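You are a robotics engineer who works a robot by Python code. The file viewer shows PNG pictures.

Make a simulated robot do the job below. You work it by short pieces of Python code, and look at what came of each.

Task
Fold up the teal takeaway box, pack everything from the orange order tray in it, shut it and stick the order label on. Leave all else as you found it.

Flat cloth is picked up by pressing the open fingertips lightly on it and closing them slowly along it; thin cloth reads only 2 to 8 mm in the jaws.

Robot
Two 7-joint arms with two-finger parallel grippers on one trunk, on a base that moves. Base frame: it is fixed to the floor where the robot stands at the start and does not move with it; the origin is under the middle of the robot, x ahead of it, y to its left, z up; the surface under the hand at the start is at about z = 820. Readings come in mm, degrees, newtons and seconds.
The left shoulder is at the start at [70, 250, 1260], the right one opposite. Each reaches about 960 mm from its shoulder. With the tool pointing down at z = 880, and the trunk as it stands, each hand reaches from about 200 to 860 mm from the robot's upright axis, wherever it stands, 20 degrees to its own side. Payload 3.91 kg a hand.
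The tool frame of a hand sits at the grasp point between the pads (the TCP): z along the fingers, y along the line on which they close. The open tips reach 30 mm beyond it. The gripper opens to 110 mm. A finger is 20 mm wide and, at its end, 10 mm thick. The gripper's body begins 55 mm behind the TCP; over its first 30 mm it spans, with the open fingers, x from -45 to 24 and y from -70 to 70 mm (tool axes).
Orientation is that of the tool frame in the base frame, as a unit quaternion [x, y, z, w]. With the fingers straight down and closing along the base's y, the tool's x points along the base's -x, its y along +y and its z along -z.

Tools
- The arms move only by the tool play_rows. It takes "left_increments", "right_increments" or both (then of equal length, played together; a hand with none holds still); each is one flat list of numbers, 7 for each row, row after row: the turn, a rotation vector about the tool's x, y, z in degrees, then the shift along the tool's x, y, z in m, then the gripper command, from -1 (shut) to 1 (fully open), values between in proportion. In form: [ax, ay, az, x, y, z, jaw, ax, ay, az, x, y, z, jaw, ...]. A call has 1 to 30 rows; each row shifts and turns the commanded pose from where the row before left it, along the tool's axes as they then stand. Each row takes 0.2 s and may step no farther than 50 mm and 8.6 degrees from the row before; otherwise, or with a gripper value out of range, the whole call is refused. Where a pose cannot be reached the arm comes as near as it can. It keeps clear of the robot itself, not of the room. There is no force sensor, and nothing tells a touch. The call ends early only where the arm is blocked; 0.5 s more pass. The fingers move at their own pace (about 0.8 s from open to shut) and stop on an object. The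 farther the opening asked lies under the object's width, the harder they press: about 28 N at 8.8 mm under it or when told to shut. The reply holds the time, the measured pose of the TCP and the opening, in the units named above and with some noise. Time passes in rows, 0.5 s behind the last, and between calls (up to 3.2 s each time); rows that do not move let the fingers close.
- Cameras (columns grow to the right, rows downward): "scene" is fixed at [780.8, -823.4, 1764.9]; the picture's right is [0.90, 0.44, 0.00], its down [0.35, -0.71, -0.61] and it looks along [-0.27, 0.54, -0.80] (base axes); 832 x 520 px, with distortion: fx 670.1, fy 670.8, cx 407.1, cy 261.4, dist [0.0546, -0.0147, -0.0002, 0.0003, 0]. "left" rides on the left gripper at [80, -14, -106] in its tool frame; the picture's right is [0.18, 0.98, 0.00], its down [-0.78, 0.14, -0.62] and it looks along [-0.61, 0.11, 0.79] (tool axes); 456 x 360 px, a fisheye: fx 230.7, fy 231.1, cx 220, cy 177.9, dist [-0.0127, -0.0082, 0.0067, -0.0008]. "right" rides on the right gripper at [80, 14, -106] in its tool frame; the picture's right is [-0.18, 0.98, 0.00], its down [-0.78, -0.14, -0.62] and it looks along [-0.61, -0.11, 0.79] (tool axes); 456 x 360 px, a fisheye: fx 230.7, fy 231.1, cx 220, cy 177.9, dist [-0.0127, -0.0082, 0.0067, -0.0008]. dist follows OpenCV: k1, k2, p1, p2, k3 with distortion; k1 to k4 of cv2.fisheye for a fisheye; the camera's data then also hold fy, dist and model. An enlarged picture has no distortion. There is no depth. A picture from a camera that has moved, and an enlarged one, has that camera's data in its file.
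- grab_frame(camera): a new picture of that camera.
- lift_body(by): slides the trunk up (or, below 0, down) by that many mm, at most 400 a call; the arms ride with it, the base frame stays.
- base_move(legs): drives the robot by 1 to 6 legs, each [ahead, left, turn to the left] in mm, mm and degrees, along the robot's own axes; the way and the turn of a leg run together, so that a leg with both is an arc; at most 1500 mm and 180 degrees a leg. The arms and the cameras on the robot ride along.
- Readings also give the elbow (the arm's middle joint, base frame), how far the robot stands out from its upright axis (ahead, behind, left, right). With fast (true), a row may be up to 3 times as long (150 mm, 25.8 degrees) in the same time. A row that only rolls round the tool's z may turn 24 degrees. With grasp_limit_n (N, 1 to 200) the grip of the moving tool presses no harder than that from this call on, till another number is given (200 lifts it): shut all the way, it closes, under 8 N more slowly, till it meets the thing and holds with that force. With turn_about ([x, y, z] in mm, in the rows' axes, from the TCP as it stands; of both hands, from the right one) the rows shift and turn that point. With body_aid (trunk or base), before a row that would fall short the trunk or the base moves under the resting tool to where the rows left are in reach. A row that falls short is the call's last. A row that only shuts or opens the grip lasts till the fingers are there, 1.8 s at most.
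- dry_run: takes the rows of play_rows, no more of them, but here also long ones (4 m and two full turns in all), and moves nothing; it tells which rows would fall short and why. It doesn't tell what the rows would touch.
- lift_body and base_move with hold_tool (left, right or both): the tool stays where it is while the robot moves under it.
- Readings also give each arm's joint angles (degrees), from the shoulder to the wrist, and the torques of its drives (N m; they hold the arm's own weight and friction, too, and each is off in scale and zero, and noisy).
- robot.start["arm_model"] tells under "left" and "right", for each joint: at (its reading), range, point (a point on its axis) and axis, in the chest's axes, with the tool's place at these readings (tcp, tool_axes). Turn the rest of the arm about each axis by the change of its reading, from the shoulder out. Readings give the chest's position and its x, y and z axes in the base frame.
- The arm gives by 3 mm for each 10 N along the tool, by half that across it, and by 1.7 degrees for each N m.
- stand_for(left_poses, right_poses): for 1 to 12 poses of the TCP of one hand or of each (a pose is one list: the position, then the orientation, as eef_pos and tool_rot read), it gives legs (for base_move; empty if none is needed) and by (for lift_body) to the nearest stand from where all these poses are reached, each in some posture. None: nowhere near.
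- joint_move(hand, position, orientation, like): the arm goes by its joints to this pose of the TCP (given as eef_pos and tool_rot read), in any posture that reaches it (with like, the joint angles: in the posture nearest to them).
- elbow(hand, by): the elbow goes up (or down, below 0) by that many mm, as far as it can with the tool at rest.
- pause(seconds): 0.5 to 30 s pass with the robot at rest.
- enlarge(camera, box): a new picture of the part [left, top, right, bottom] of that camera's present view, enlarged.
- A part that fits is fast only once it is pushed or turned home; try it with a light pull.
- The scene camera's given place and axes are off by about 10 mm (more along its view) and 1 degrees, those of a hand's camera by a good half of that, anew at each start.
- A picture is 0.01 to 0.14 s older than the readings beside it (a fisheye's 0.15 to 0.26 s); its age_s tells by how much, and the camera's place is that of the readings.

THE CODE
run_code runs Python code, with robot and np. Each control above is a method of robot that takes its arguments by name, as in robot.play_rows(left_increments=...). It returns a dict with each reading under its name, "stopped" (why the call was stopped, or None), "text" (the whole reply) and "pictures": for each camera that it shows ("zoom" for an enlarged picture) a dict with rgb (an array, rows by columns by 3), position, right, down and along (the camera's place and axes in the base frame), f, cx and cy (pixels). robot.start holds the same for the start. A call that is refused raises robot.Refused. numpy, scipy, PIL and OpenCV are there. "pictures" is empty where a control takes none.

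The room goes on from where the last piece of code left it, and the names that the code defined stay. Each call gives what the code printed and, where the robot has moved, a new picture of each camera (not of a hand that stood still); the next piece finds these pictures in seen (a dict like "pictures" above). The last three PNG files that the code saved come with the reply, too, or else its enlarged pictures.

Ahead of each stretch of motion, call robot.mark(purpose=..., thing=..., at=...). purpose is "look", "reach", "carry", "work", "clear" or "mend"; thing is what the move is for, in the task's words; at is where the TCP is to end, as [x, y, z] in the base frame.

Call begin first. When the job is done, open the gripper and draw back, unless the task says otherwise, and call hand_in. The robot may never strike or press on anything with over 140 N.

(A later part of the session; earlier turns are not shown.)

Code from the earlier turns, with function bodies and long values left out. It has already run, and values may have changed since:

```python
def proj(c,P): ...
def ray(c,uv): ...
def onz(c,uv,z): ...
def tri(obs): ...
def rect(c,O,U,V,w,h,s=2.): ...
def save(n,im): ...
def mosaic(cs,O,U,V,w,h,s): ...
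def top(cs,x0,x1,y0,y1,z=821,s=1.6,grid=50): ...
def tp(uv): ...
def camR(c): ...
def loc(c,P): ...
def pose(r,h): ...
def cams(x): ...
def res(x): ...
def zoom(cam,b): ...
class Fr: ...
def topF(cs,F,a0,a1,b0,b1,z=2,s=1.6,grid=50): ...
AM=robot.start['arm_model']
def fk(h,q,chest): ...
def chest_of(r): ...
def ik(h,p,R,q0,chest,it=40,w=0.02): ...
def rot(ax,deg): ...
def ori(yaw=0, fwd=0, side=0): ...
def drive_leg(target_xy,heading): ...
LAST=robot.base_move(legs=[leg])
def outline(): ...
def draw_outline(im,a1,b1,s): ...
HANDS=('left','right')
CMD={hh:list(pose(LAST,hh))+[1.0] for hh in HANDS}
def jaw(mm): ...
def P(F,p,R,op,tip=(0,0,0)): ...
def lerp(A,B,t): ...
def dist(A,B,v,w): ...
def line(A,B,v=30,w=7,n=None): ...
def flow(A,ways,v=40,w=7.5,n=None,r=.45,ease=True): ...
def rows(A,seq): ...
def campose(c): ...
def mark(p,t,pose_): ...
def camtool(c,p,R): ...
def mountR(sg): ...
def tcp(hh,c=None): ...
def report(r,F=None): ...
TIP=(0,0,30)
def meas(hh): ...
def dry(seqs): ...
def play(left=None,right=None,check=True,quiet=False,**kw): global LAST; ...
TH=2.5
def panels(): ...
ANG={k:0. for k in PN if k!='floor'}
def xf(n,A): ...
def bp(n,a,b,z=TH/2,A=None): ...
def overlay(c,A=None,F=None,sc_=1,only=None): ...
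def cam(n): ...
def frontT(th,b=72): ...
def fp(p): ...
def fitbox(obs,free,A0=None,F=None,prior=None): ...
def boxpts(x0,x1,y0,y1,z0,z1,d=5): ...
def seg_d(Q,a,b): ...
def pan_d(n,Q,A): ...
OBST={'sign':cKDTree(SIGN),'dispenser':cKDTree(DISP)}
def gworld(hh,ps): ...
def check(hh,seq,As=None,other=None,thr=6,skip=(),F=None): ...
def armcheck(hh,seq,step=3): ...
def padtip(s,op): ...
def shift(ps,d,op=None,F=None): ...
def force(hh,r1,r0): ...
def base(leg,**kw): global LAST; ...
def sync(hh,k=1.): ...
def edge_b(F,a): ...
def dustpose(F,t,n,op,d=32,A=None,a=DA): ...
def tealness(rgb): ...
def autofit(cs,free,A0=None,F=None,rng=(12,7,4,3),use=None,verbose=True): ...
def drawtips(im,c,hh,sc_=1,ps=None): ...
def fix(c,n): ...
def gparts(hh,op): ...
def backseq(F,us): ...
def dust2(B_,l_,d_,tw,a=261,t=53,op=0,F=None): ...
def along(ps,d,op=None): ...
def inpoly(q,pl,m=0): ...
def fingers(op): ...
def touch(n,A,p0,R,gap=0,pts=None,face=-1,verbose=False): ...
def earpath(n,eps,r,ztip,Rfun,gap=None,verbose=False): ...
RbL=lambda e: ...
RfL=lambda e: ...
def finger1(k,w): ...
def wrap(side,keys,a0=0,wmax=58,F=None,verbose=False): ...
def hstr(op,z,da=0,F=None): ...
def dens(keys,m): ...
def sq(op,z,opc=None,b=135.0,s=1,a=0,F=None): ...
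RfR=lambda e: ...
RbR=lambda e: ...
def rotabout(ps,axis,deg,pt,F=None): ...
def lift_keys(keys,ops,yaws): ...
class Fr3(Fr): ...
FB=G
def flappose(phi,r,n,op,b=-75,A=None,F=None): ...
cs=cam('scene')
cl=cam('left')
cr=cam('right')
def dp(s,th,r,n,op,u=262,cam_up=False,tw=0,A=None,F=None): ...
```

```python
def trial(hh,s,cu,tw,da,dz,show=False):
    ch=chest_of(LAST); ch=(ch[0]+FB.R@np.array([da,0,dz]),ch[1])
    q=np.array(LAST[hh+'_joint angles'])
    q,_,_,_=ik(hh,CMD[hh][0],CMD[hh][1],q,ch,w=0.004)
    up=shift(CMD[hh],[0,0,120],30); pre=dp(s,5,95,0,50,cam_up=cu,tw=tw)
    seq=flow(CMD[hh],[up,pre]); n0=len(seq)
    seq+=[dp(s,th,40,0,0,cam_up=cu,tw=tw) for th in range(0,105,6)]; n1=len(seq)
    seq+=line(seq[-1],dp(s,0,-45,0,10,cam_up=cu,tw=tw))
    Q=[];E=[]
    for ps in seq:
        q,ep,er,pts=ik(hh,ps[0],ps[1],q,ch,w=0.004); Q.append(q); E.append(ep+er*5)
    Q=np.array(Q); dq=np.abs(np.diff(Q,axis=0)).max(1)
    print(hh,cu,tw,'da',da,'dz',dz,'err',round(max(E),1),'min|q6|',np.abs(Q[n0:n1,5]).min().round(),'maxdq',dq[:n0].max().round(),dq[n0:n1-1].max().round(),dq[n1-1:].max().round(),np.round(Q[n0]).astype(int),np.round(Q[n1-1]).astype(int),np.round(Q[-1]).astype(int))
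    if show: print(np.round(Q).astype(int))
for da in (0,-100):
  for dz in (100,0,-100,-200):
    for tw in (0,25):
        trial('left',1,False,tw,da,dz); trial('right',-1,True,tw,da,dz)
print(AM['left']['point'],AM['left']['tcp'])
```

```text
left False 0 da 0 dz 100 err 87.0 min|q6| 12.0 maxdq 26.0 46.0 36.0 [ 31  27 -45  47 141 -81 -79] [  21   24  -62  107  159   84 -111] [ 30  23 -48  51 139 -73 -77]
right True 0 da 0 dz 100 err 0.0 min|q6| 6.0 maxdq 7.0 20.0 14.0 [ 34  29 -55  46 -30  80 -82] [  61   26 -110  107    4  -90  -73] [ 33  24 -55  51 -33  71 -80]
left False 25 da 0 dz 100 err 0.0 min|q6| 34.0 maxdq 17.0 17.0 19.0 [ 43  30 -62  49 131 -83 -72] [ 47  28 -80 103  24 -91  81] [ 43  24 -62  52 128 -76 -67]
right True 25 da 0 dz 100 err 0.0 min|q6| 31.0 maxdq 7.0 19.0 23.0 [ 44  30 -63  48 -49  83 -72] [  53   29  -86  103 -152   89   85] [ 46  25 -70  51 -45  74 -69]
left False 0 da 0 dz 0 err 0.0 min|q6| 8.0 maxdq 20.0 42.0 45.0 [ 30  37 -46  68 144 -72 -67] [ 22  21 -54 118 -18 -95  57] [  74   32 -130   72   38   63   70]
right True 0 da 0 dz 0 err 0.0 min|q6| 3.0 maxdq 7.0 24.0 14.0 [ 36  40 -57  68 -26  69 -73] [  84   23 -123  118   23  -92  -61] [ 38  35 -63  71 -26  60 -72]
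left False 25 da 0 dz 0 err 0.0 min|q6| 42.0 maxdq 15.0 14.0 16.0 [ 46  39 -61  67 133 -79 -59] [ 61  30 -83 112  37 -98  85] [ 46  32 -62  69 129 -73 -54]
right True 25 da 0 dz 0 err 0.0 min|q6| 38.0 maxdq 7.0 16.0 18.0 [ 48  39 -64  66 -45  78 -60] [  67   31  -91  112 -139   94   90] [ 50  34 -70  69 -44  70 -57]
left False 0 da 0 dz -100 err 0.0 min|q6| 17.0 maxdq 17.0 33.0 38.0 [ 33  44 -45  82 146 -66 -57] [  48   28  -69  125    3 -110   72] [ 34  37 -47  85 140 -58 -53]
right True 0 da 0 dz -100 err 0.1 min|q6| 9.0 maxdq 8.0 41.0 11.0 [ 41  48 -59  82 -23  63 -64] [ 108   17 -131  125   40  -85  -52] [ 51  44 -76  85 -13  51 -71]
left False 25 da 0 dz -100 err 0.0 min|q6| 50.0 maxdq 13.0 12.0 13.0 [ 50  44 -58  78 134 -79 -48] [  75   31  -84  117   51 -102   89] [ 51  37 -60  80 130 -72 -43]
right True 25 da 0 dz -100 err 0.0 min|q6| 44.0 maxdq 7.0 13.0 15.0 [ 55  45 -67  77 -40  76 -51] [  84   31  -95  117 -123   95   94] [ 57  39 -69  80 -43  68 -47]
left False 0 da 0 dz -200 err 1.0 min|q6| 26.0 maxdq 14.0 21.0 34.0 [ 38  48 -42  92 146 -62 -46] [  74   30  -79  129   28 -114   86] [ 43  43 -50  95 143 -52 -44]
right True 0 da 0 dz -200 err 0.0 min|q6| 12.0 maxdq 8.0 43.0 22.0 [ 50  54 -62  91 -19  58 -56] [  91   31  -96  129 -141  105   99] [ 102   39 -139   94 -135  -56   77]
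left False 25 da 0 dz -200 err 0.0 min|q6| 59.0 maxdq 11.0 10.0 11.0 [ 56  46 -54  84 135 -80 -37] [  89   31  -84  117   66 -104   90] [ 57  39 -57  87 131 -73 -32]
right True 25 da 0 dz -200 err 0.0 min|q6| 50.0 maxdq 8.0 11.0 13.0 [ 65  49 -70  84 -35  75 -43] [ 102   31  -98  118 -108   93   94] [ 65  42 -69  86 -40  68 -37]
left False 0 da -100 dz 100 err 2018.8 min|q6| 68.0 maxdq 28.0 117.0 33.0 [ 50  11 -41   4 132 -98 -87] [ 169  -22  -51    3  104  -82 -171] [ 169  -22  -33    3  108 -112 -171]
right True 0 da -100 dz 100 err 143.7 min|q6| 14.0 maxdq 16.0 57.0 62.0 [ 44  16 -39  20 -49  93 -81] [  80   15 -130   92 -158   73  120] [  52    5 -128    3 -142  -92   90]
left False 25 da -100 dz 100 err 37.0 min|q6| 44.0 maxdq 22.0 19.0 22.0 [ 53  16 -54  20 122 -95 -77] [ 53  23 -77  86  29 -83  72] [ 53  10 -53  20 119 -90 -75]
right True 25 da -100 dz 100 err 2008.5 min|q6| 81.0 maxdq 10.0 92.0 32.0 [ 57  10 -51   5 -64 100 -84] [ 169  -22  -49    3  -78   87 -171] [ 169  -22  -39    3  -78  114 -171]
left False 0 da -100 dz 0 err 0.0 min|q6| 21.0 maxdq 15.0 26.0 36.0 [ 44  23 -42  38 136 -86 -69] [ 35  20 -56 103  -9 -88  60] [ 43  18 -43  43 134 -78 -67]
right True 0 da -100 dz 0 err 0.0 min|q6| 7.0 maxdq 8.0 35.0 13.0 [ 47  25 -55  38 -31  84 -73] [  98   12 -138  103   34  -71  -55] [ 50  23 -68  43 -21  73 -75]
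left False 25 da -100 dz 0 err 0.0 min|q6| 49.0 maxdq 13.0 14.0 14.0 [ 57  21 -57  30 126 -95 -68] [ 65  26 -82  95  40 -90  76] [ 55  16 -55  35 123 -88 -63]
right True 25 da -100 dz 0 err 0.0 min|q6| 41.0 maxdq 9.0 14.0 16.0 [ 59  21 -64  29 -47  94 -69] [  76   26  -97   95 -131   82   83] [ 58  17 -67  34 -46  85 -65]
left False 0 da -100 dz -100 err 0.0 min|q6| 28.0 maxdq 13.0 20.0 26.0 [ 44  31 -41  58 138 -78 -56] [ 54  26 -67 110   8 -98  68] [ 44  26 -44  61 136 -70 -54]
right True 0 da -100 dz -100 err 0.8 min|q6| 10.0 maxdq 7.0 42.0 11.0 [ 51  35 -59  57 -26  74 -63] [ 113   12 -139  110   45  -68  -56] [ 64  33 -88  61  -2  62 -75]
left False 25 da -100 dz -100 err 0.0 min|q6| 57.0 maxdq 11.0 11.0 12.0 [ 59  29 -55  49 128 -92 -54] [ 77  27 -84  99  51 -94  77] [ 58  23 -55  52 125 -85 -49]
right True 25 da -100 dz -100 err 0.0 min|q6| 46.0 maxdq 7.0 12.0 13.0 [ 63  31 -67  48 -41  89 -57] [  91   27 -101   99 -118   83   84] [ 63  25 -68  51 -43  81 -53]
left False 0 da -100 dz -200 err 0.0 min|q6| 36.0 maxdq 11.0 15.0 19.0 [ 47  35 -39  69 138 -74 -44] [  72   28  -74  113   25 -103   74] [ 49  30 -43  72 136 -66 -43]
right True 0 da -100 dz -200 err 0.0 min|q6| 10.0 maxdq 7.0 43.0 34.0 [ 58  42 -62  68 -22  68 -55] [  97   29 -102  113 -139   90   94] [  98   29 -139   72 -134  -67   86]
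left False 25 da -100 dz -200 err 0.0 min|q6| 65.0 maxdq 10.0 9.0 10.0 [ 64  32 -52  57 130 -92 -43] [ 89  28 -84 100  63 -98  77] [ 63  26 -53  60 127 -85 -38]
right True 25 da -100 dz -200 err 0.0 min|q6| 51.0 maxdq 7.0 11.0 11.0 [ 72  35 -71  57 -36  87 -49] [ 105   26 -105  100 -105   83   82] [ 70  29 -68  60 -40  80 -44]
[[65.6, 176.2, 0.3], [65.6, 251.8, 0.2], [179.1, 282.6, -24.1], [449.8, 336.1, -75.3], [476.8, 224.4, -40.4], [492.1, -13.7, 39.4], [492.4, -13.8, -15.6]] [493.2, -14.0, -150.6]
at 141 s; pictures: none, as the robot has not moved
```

```python
S={}
for hh,s in (('left',1),('right',-1)):
    p,R=meas(hh); l=FB.l(p)
    a0=P(FB,[l[0]-1,l[1],l[2]-30+0.5],ori(),0 if s>0 else 5,tip=TIP)
    a1=shift(a0,[0,0,3],32); a2=shift(a0,[0,0,28],32)
    S[hh]=line(CMD[hh],a0,n=2)+line(a0,a1,n=1)+line(a1,a2,n=2)
mark('clear','teal takeaway box',S['right'][-1])
play(left=S['left'],right=S['right'])
cl=cam('left'); cr=cam('right'); cs=zoom('scene',[470,30,750,205])
zl=zoom('left',[130,0,330,200]); zr=zoom('right',[100,0,300,200])
save('s.png',cs['rgb']); save('lr.png',np.hstack([zl['rgb'],zr['rgb']]))
```

```text
left at [  3.35 130.05  61.4 ] err [ 2.49 -1.44 -0.62] [-0.08 -0.13 -0.15] | read [  2.97 132.81  59.2 ] open 32.2 
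    q [ 54.  38. -94. 110.  54. -77.  78.] elbow [-92. 478. 349.] tq [16.21, 3.16, 6.25, 5.16, 0.02, -0.59, -0.32]
right at [   0.46 -128.29   59.22] err [-0.23  0.3  -2.42] [-0.06  0.41  0.2 ] | read [   0.13 -125.72   59.8 ] open 32.2 
    q [  48.   37.  -86.  110. -129.   81. -105.] elbow [-112. -477.  320.] tq [16.65, 3.99, 7.62, 6.03, 0.3, -0.21, -0.17]
at 143 s; pictures: scene, right, left, s.png, lr.png
```

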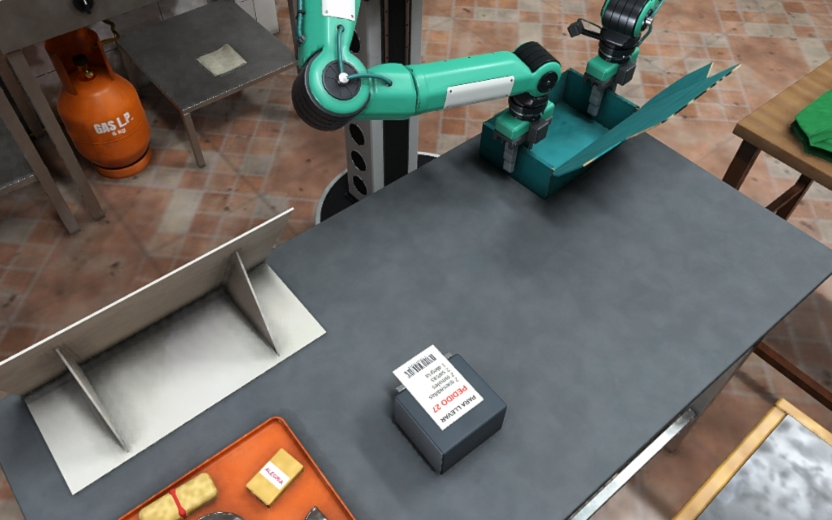

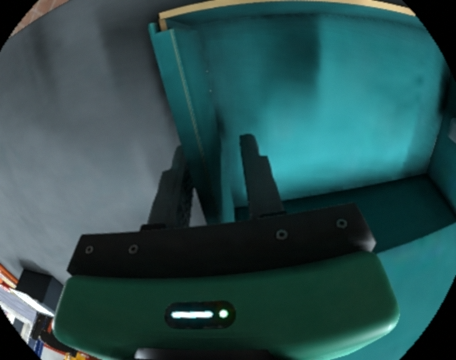

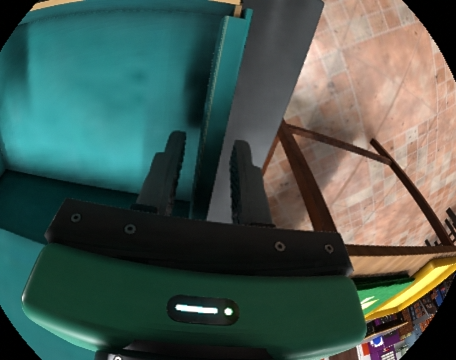

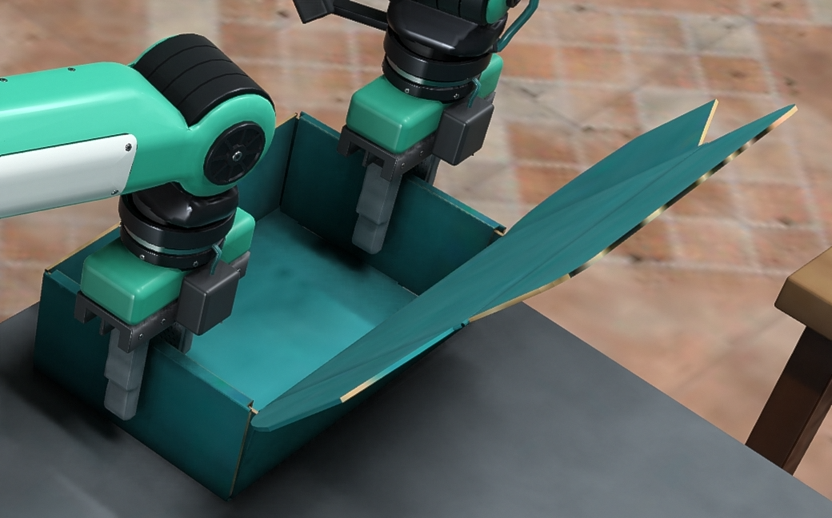

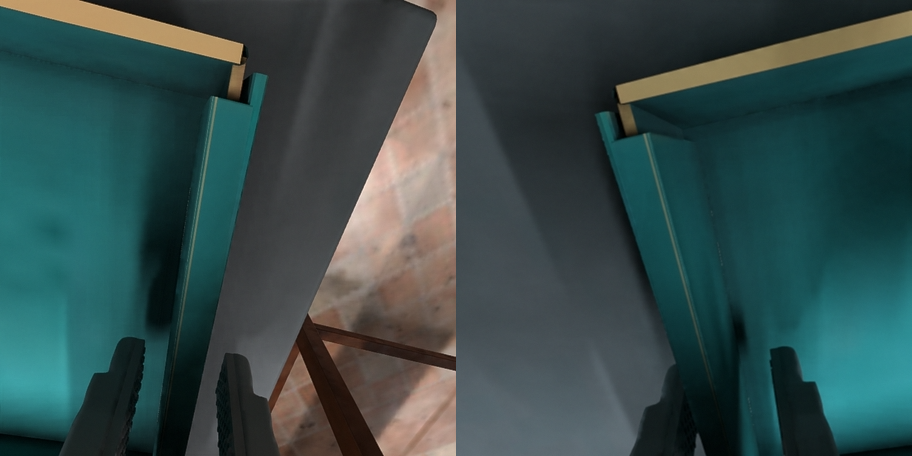

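```python
cs=zoom('scene',[470,30,750,205]); cl=cam('left'); cr=cam('right')
A_,G_=autofit([cs],['x','y','t','lid','flap','dL','dR','B'],use=['lid','flap','dL','dR','B','oR','oL','sL','F'])
A2,G2=autofit([cs,cl,cr],['x','y','t','lid','flap','dL','dR','B','F'])
A3,G3=autofit([cs],['lid','flap','dL','dR'],use=['lid','flap','dL','dR'])
save('s.png',overlay(cs,A2,G2)); save('lr.png',np.hstack([overlay(cl,A2,G2,2),overlay(cr,A2,G2,2)]))
```

```text
{'x': 0.5, 'y': -0.2, 't': 0.1, 'lid': -33.8, 'flap': -0.3, 'dL': 9.9, 'dR': -16.9, 'B': 86.1} n 229 med 0.46
{'x': -0.0, 'y': -0.0, 't': -0.0, 'lid': -33.7, 'flap': -0.1, 'dL': 10.1, 'dR': -17.3, 'B': 85.8, 'F': 88.8} n 280 med 0.43
{'lid': -32.0, 'flap': -0.3, 'dL': 10.9, 'dR': -16.4} n 113 med 0.61
at 143 s; pictures: s.png, lr.png
```

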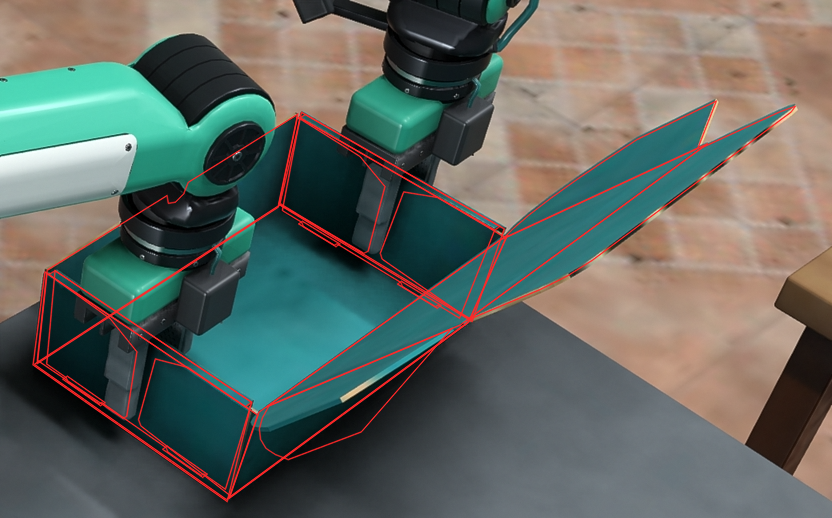

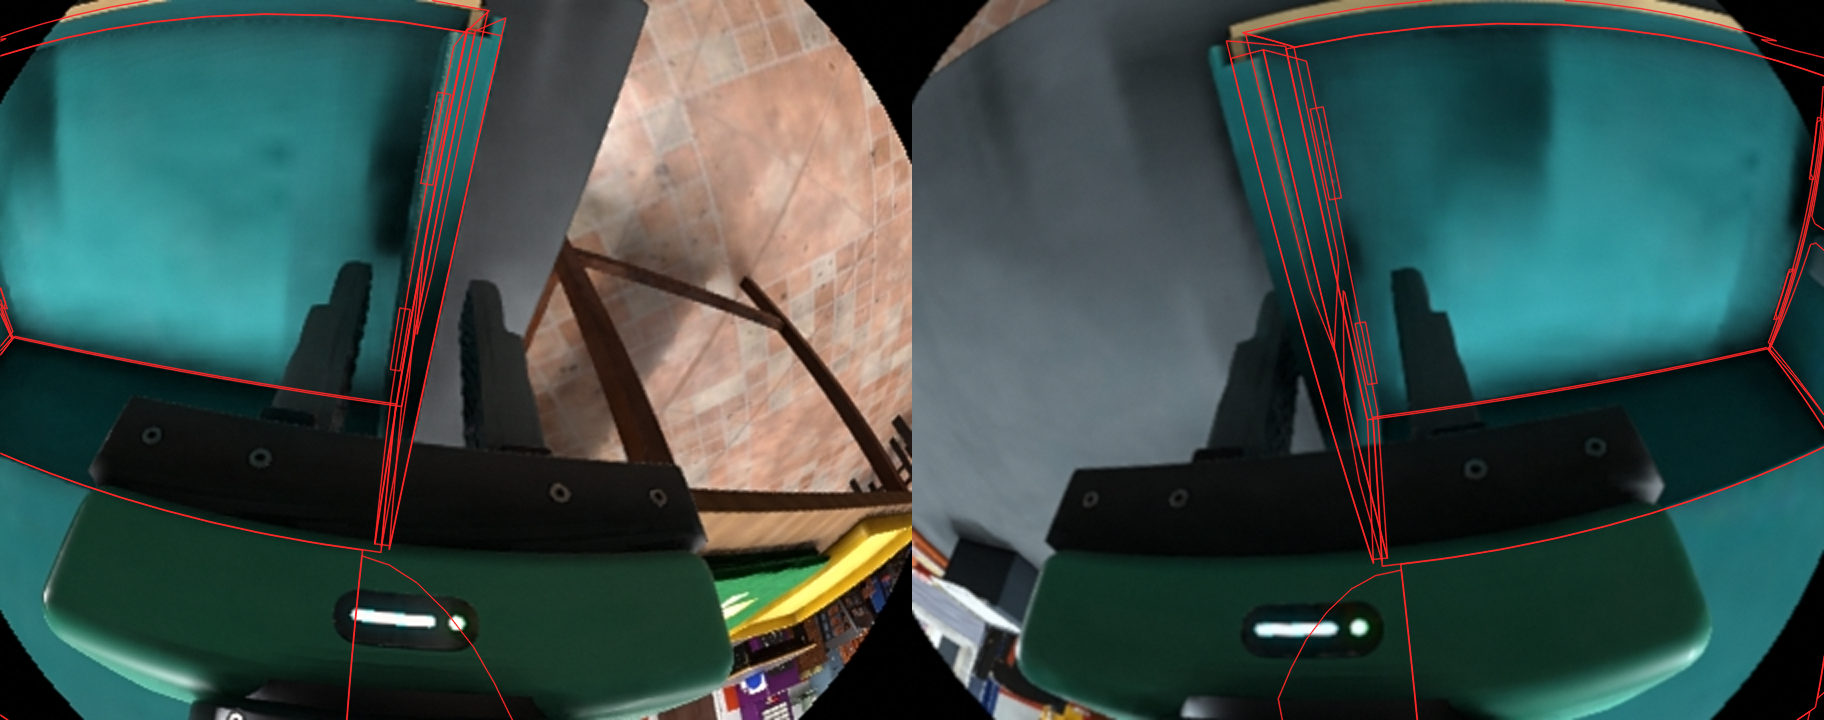

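```python
for d0 in (8,14,20):
    A3,G3=autofit([cs],['lid','flap','dL','dR'],A0={'dR':d0,'B':85.8},use=['lid','flap','dL','dR'],rng=(7,4,3))
save('s.png',overlay(cs,A3,G3,only=['dR','lid','flap','dL']))
z2=zoom('scene',[535,120,655,195]); save('z.png',np.hstack([z2['rgb'],overlay(z2,A3,G3,only=['dR','lid','flap','oR','sR'])]))
```

```text
{'lid': -33.6, 'flap': -0.2, 'dL': 10.0, 'dR': 8.0} n 108 med 0.35
{'lid': -33.6, 'flap': -0.2, 'dL': 10.0, 'dR': 14.0} n 108 med 0.35
{'lid': -33.6, 'flap': -0.2, 'dL': 10.0, 'dR': 20.0} n 108 med 0.35
at 143 s; pictures: s.png, z.png
```

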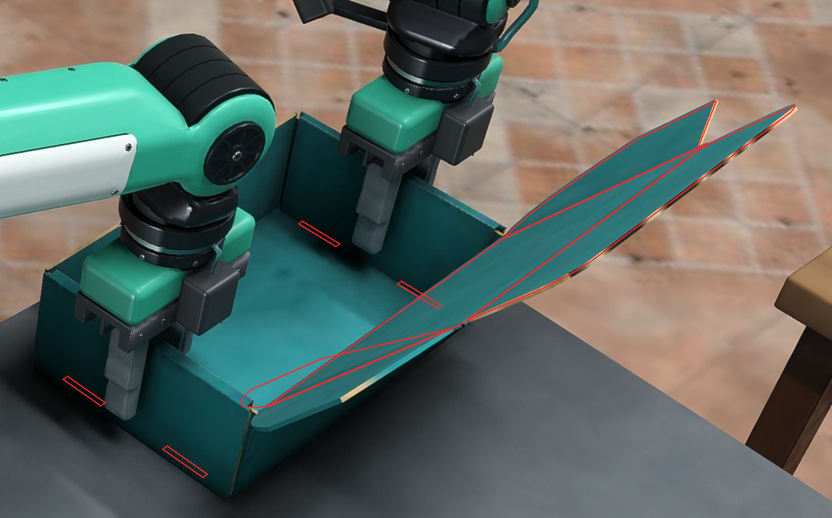

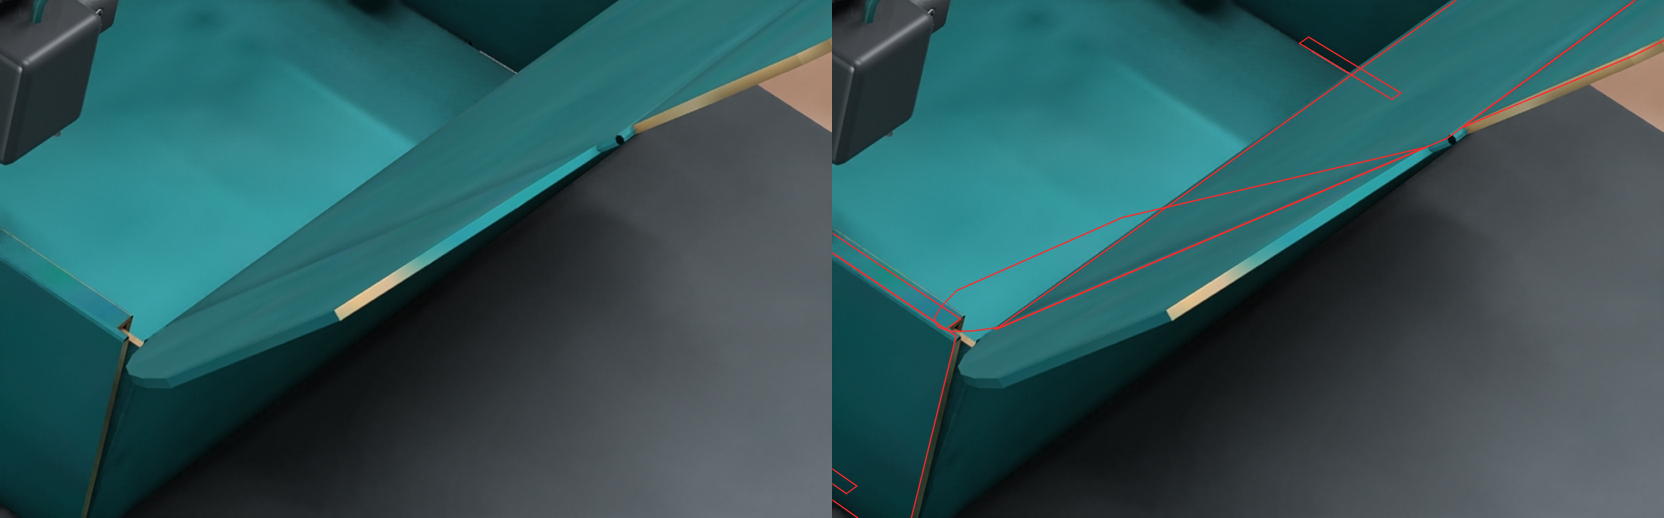

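```python
ANG.update(B=85.8,F=88.8,lid=-33.6,flap=0.,dL=10.,dR=0.)
TW=25
def dq(s,th,r,n,op,tw=TW,**k): return dp(s,th,r,n,op,cam_up=(s<0),tw=tw,**k)
S={}
for hh,s in (('left',1),('right',-1)):
    th=ANG['dL' if s>0 else 'dR']
    up=shift(CMD[hh],[0,s*5,85],40)
    pre=dq(s,th,92,0,44)
    mid=lerp(up,pre,.55); mid=shift(mid,[-10,s*55,15])
    S[hh]=flow(CMD[hh],[up,mid,pre],v=45,w=8,n=22)
    print(hh,max(dist(a,b,50,8.6) for a,b in zip([CMD[hh]]+S[hh][:-1],S[hh])))
check('left',S['left'],other=S['right'],thr=10); check('right',S['right'],other=S['left'],thr=10)
print(dry(S))
armcheck('left',S['left'],4); armcheck('right',S['right'],4)
```

```text
left 0.5520245695122789
right 0.8034100421007677
   left ('f-', 'sL') [(1, 9.9)]
   left ('f-', 'iL') [(1, 9.9)]
   right clear
True
     ([55, 38, -94, 111, 55, -78, 78], 0, 761)
     ([61, 46, -89, 120, 62, -77, 71], 0, 807)
     ([60, 58, -86, 118, 72, -59, 44], 0, 901)
     ([57, 63, -82, 110, 96, -48, 6], 0, 981)
     ([52, 60, -75, 97, 121, -52, -30], 0, 994)
     ([48, 52, -68, 81, 135, -66, -53], 0, 994)
     ([48, 51, -67, 80, 135, -68, -55], 0, 994)
     ([49, 38, -86, 111, -128, 82, -105], 0, 203)
     ([54, 43, -78, 112, -108, 88, -101], 0, 201)
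     ([53, 47, -71, 100, -88, 88, -97], 0, 203)
     ([51, 47, -67, 86, -71, 90, -90], 0, 189)
     ([49, 45, -64, 74, -57, 89, -78], 0, 173)
     ([46, 43, -61, 67, -46, 83, -65], 0, 162)
     ([46, 43, -61, 66, -45, 82, -63], 0, 162)
at 143 s; pictures: scene
```

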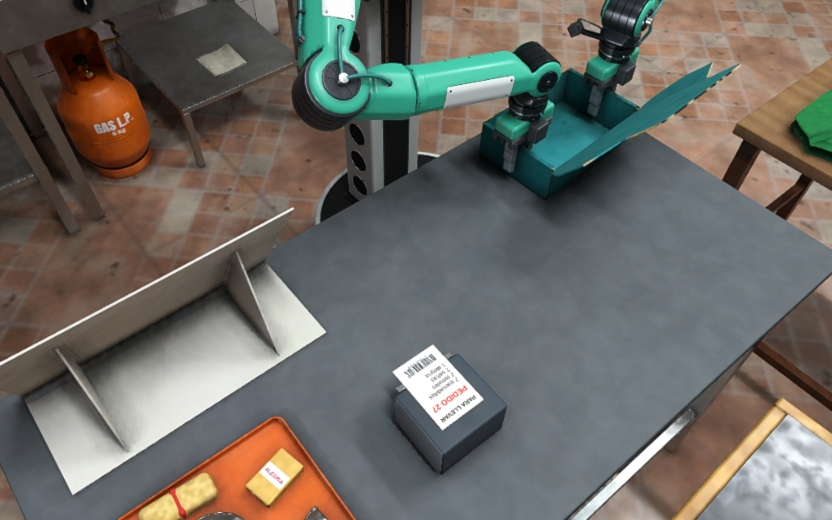

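```python
for hh,s in (('left',1),('right',-1)):
    th=ANG['dL' if s>0 else 'dR']
    up=shift(CMD[hh],[0,s*3,85],40); pre=dq(s,th,92,0,44)
    mid=shift(lerp(up,pre,.55),[-10,s*55,15])
    S[hh]=flow(CMD[hh],[up,mid,pre],v=45,w=8,n=20)
mark('reach','dust flaps of the box lid',S['right'][-1])
play(left=S['left'],right=S['right'])
cl=cam('left'); cr=cam('right')
save('lr.png',np.hstack([drawtips(overlay(cl,sc_=2),cl,'left',2),drawtips(overlay(cr,sc_=2),cr,'right',2)]))
```

```text
left at [142.29 239.48 177.43] err [ 0.52 -0.4  -1.98] [-0.43 -0.03 -0.22] | read [143.28 242.13 176.1 ] open 44.2 
    q [ 47.  52. -67.  80. 135. -67. -55.] elbow [-160.  554.  373.] tq [18.05, 10.52, 7.45, 3.43, 0.74, -0.74, -0.26]
right at [ 159.43 -241.58  164.82] err [ 1.31  0.11 -1.9 ] [0.08 0.14 0.01] | read [ 158.52 -240.71  166.1 ] open 43.7 
    q [ 44.  43. -57.  67. -48.  83. -62.] elbow [-143. -509.  327.] tq [19.85, 9.72, 8.01, 5.2, 1.21, -0.04, -0.13]
at 148 s; pictures: scene, right, left, lr.png
```

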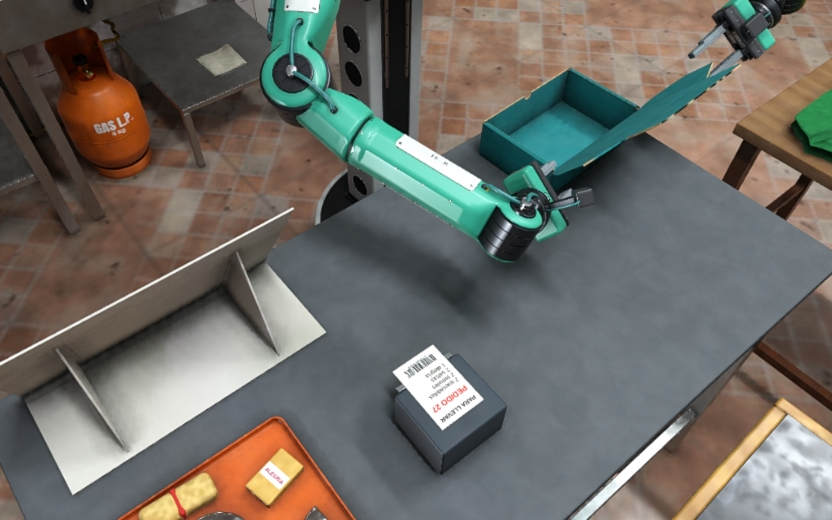

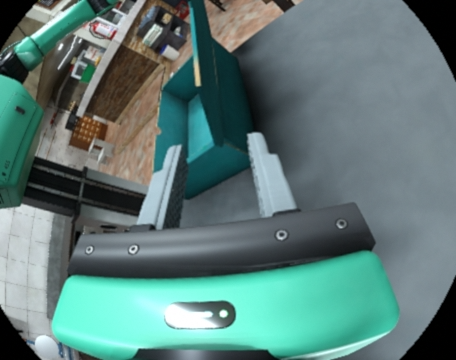

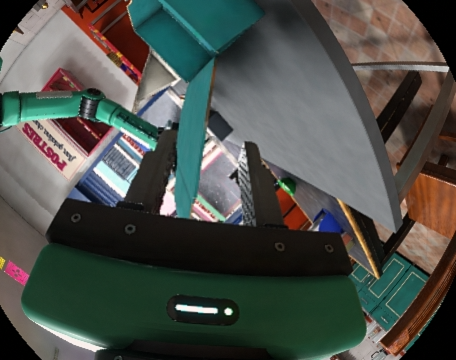

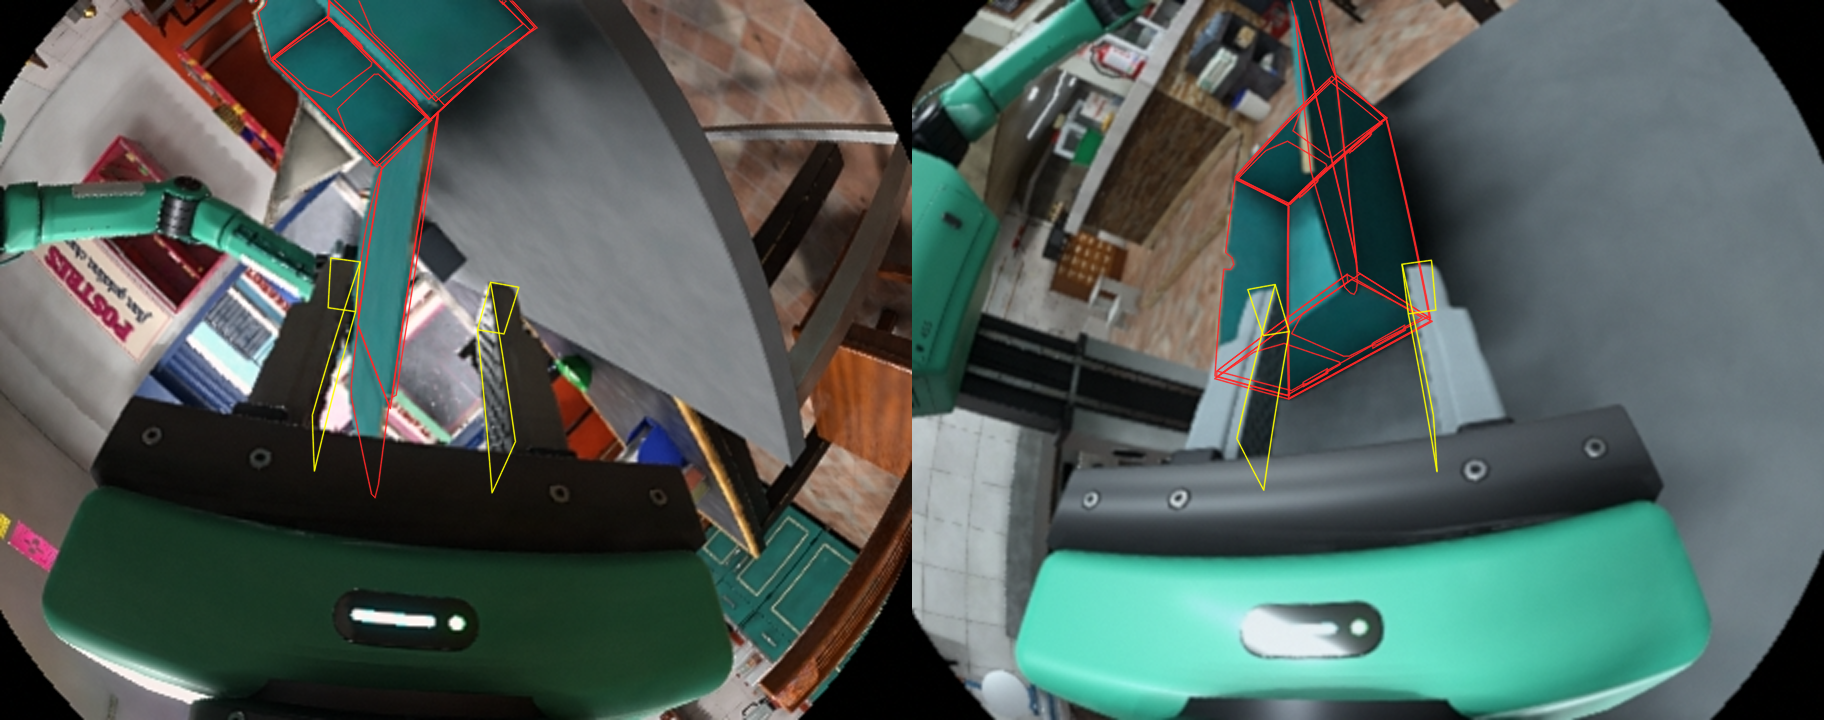

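```python
ANG['dR']=3.
S={};As={}
TH1=104
def ease_pts(a,b,n):
    wt=np.ones(n); wt[0]=wt[-1]=.4; wt[1]=wt[-2]=.8
    return a+(b-a)*np.cumsum(wt)/wt.sum()
S1={};S2={}
for hh,s in (('left',1),('right',-1)):
    th=ANG['dL' if s>0 else 'dR']
    g=shift(dq(s,th,38,0,22),[0,0,2])
    S1[hh]=flow(CMD[hh],[g],v=25,n=4)+[shift(g,[0,0,0],0)]
    ths=ease_pts(th,TH1,16); As[hh]=ths
    S2[hh]=[shift(dq(s,t,38,0,0),[0,0,2]) for t in ths]
AA=[{'dL':a,'dR':b} for a,b in zip(As['left'],As['right'])]
check('left',S2['left'],As=AA,other=S2['right'],thr=25,skip=(('f+','dL'),('f-','dL'))); check('right',S2['right'],As=AA,other=S2['left'],thr=25,skip=(('f+','dR'),('f-','dR')))
print(dry({k:S1[k]+S2[k] for k in S1}))
armcheck('left',S2['left'],3); armcheck('right',S2['right'],3)
for hh in HANDS: print(FB.l(S2[hh][-1][0]-135*S2[hh][-1][1][:,2]))
```

```text
left ('body', 'other hand') [(15, 2.4)]
   right ('body', 'other hand') [(15, 2.4)]
True
     ([48, 48, -68, 83, 131, -60, -48], 0, 995)
     ([54, 55, -77, 99, 113, -41, -21], 0, 963)
     ([64, 56, -89, 112, 73, -36, 30], 0, 910)
     ([64, 49, -88, 119, 47, -58, 65], 0, 842)
     ([66, 38, -89, 118, 39, -82, 83], 0, 764)
     ([66, 29, -90, 113, 39, -98, 92], 0, 706)
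     ([67, 29, -91, 113, 39, -98, 92], 0, 706)
     ([43, 43, -59, 76, -52, 72, -53], 0, 180)
     ([45, 52, -64, 95, -65, 50, -29], 0, 189)
     ([54, 56, -76, 110, -100, 40, 17], 0, 217)
     ([56, 50, -78, 118, -131, 59, 56], 0, 215)
     ([58, 39, -80, 118, -143, 84, 77], 0, 209)
     ([60, 30, -83, 113, -145, 101, 87], 0, 238)
     ([61, 30, -84, 113, -144, 100, 88], 0, 240)
[ 49.31  77.13 325.33]
[ 49.31 -77.13 325.33]
at 148 s; pictures: scene
```

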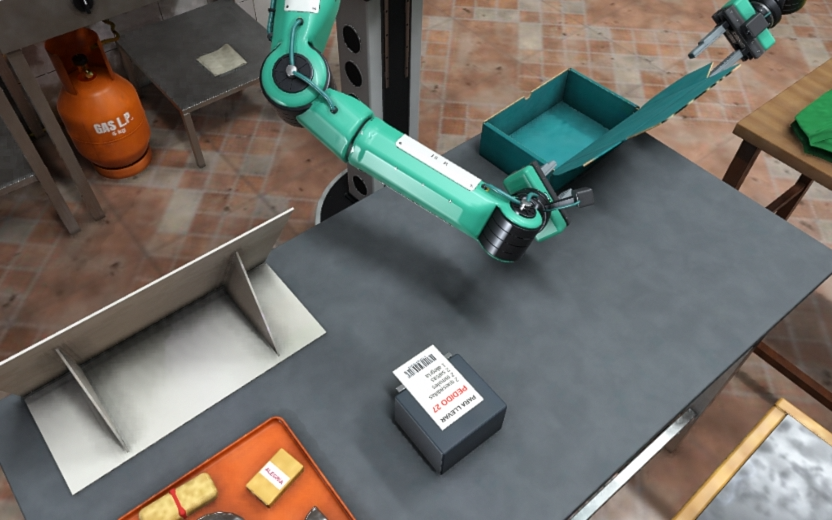

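```python
TH1=99
for hh,s in (('left',1),('right',-1)):
    th=ANG['dL' if s>0 else 'dR']
    ths=ease_pts(th,TH1,16); As[hh]=ths
    S2[hh]=[shift(dq(s,t,38,0,0),[0,0,2]) for t in ths]
mark('reach','dust flaps of the box lid',S1['right'][-1])
play(left=S1['left'],right=S1['right'],quiet=True)
print(LAST['left_opening'],LAST['right_opening'])
report(LAST)
```

```text
2.1 2.5
left at [150.94 186.63 173.97] err [ 1.76 -0.07 -1.69] [-0.03  0.13 -0.27] | read [149.81 188.12 172.2 ] open 2.1 
    q [ 48.  47. -67.  81. 132. -64. -51.] elbow [-138.  531.  356.] tq [17.09, 9.32, 6.81, 2.78, 0.3, -0.56, -0.39]
right at [ 155.62 -187.5   168.68] err [ 0.19  0.1  -2.13] [0.21 0.22 0.06] | read [ 154.76 -185.84  170.5 ] open 2.5 
    q [ 43.  41. -58.  74. -51.  75. -55.] elbow [-137. -500.  322.] tq [19.7, 7.97, 8.03, 5.13, 1.07, 0.09, -0.23]
at 150 s; pictures: scene, right, left
```

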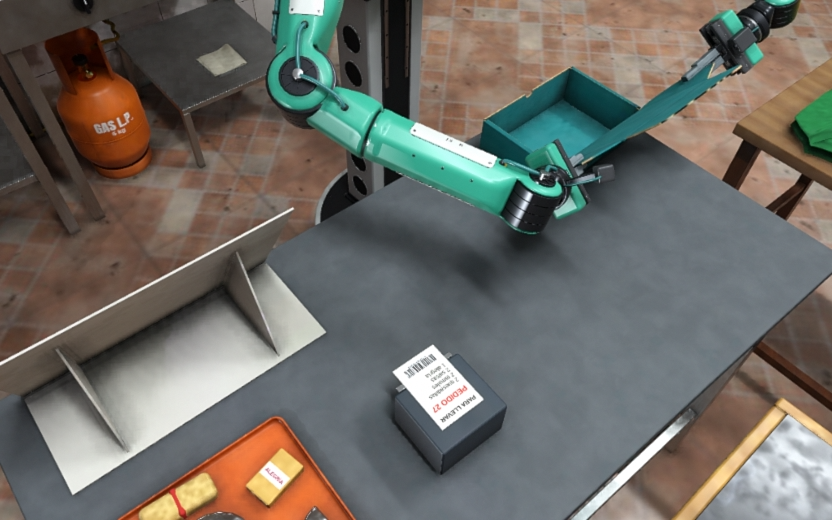

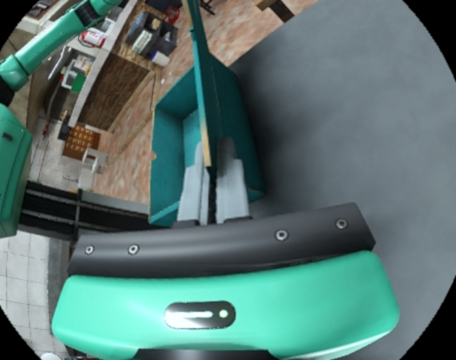

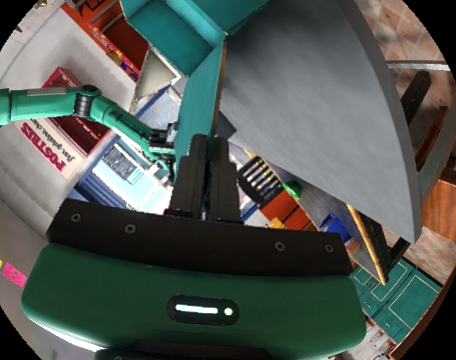

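```python
mark('work','dust flaps of the box lid',S2['right'][-1])
play(left=S2['left'],right=S2['right'])
cs=zoom('scene',[470,10,750,185]); cl=cam('left'); cr=cam('right')
A={**ANG,'dL':99,'dR':99}
save('s.png',overlay(cs,A)); save('lr.png',np.hstack([drawtips(overlay(cl,A,sc_=2),cl,'left',2),drawtips(overlay(cr,A,sc_=2),cr,'right',2)]))
```

```text
left at [108.23 112.51 207.88] err [ 0.98  0.2  -0.3 ] [-0.03 -0.56  0.3 ] | read [107.45 113.05 205.7 ] open 2.1 
    q [ 66.  33. -90. 116.  38. -93.  89.] elbow [-40. 450. 402.] tq [17.61, 4.62, 6.29, 2.28, -0.39, -1.12, -0.11]
right at [ 106.58 -113.23  207.87] err [-0.67 -0.93 -0.31] [ 0.48 -0.19  0.42] | read [ 106.08 -111.21  207.6 ] open 2.4 
    q [  57.   32.  -79.  116. -146.   98.   83.] elbow [ -63. -447.  354.] tq [17.9, 2.65, 7.29, 4.78, 0.1, 0.36, -0.25]
at 154 s; pictures: scene, right, left, s.png, lr.png
```

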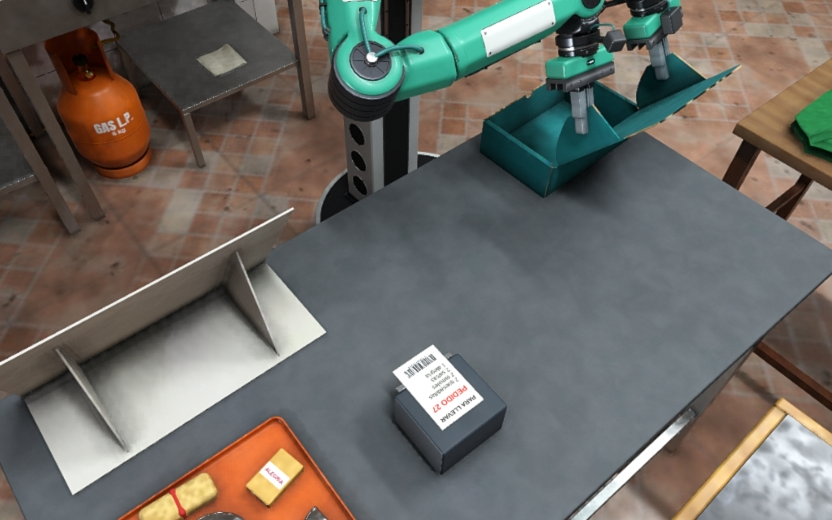

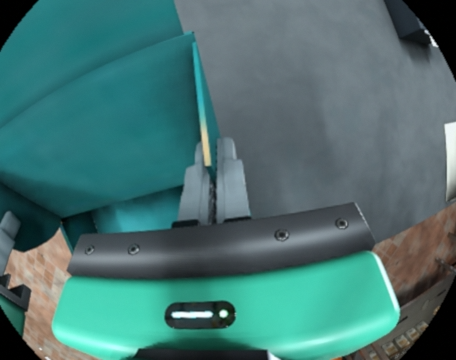

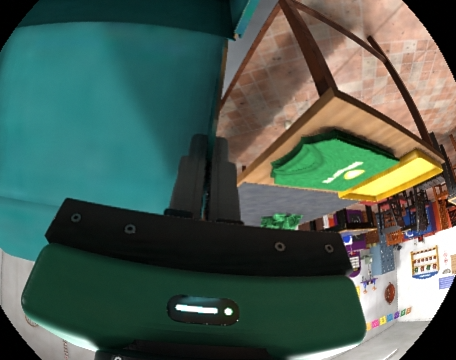

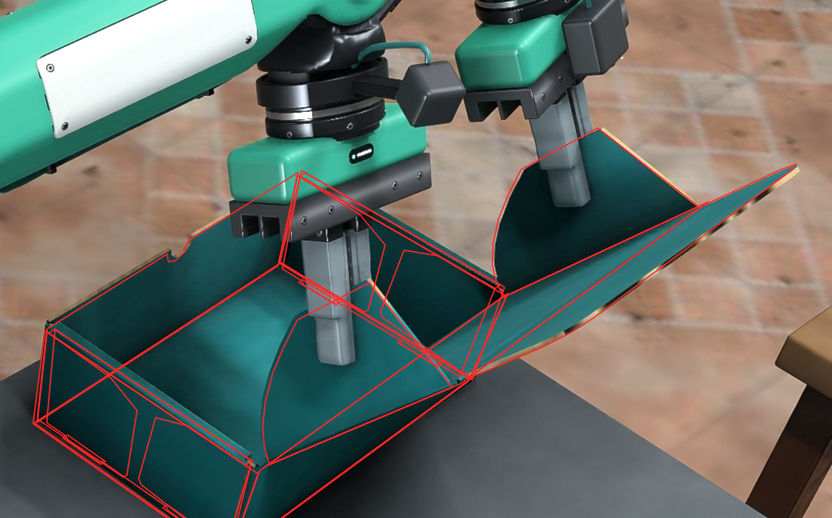

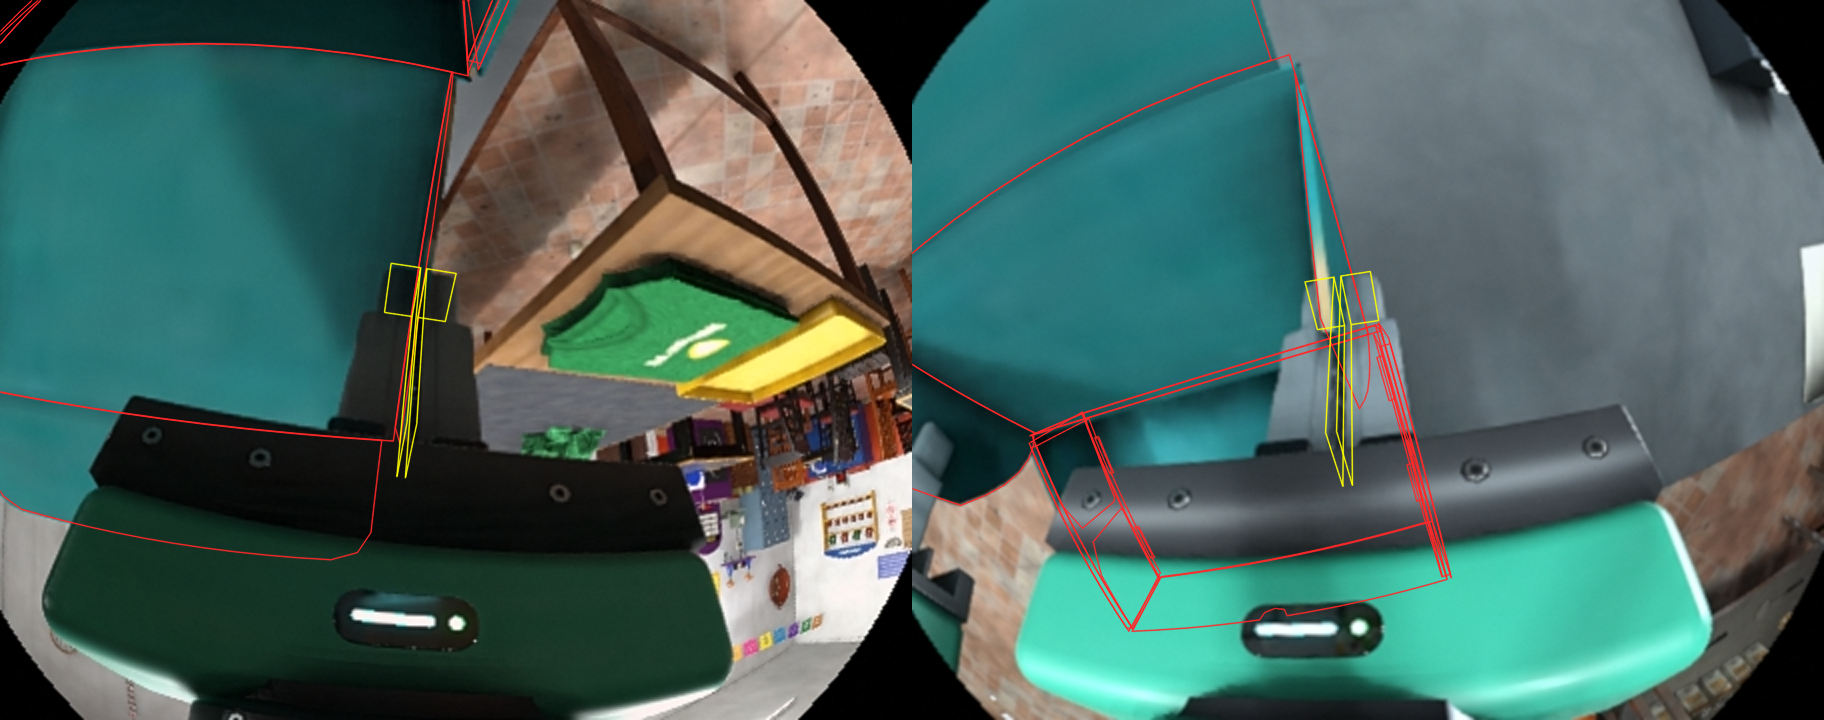

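```python
def st(s,th,thh,gap,R0=46,tw=10,u=265,dop=0,A=None,F=None):
    "front finger tip on the dust flap's outer face at flap angle th; rear finger gap mm behind the lid"
    F=F or FB; A={**ANG,**(A or {})}
    r_,h_=np.radians(th),np.radians(thh)
    e=np.array([np.cos(r_),np.sin(r_)]); m=np.array([np.sin(r_),-np.cos(r_)]); y=np.array([-np.sin(h_),np.cos(h_)])
    off=1.25+5*abs(m@y)+10*np.sin(np.radians(tw))*abs(m@np.array([np.cos(h_),np.sin(h_)]))
    mid=R0*e+off*m; c0=mid-5*y
    op=(c0[1]+1.25+gap)/np.cos(h_); c=c0-op/2*y
    R,t=xf('lid',A); Rw=dq(s,thh,0,0,0,tw=tw,A=A,F=F)[1]
    p=F.w(R@np.array([u,s*(122.5+c[0]),TH/2+c[1]])+t)+[0,0,1.5]
    return [p-Rw@np.array(TIP,float),Rw,jaw(op+dop)]
S3={};AA=[]
for hh,s in (('left',1),('right',-1)):
    ths=[97,92,85,78,71,64,57,51]; ops=[0,0,0,0,0,8,18,26]
    a=[shift(dq(s,t,38,0,o),[0,0,2]) for t,o in zip(ths,ops)]
    w1=shift(dq(s,46,88,0,28),[0,0,2]); w2=shift(dq(s,18,92,0,30,tw=18),[0,0,2]); w3=st(s,24,-10,10,R0=58)
    b=flow(a[-1],[w1,w2,w3],v=25,w=7.5,r=.3,ease=False)
    S3[hh]=a+b; print(len(b),(w3[2]+1)*55)
for rest in (43,54):
    AA=[{'dL':max(t,rest),'dR':max(t,rest)} for t in ths]+[{'dL':rest,'dR':rest}]
    print(rest)
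    for hh,o in (('left','right'),('right','left')): check(hh,S3[hh][7:],As=AA[7:],other=S3[o][7:],thr=5)
print(dry(S3))
for th in (40,50,70,90,110,130,150,165,172):
    ps=st(1,th,-12 if th<120 else -12*(172-th)/52,max(0,10*min(1,(130-th)/40))); print(th,FB.l(ps[0]),(ps[2]+1)*55)
```

```text
10 24.4726532808655
10 24.4726532808655
43
   left clear
   right clear
54
   left clear
   right clear
True
40 [156.66 185.9  163.7 ] 32.26873612293326
50 [154.   179.79 165.77] 39.15506510060389
70 [150.03 164.4  168.84] 49.41121920610794
90 [148.44 148.78 170.07] 53.528999056022926
110 [146.84 134.74 171.32] 47.45963567863587
130 [146.26 122.92 171.76] 36.050422867952875
150 [148.59 113.8  169.95] 25.010870640061878
165 [151.32 108.94 167.84] 14.457538769528826
172 [152.8  107.39 166.69] 9.03227159260853
at 154 s; pictures: scene
```

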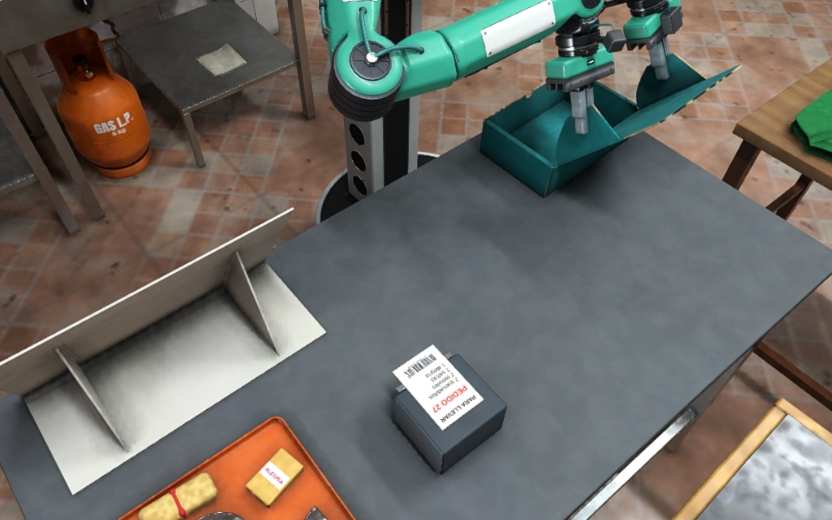

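```python
mark('reach','dust flaps of the box lid',S3['right'][-1])
play(left=S3['left'],right=S3['right'])
cs=zoom('scene',[470,30,750,205]); cl=cam('left'); cr=cam('right')
A,G=autofit([cs,cl,cr],['x','y','t','lid','flap','dL','dR','B'],A0={'dL':48,'dR':48})
save('s.png',overlay(cs,A,G)); save('lr.png',np.hstack([drawtips(overlay(cl,A,G,sc_=2),cl,'left',2),drawtips(overlay(cr,A,G,sc_=2),cr,'right',2)]))
```

```text
left at [160.97 204.3  160.92] err [ 2.17  0.12 -1.11] [ 0.01  0.14 -0.03] | read [160.32 206.06 160.5 ] open 24.6 
    q [ 40.  36. -55.  60. 145. -87. -71.] elbow [-135.  473.  298.] tq [19.38, 9.6, 5.68, 5.14, 0.84, -0.83, -0.26]
right at [ 159.24 -203.19  160.2 ] err [ 0.44  0.99 -1.84] [0.01 0.25 0.24] | read [ 158.18 -201.24  160.2 ] open 24.4 
    q [ 40.  37. -56.  60. -34.  86. -71.] elbow [-136. -477.  295.] tq [19.16, 8.71, 7.15, 5.76, 1.16, 0.11, -0.12]
{'x': -1.1, 'y': 4.1, 't': -1.0, 'lid': -34.4, 'flap': -0.2, 'dL': 48.7, 'dR': 46.8, 'B': 86.3} n 682 med 0.68
at 158 s; pictures: scene, right, left, s.png, lr.png
```

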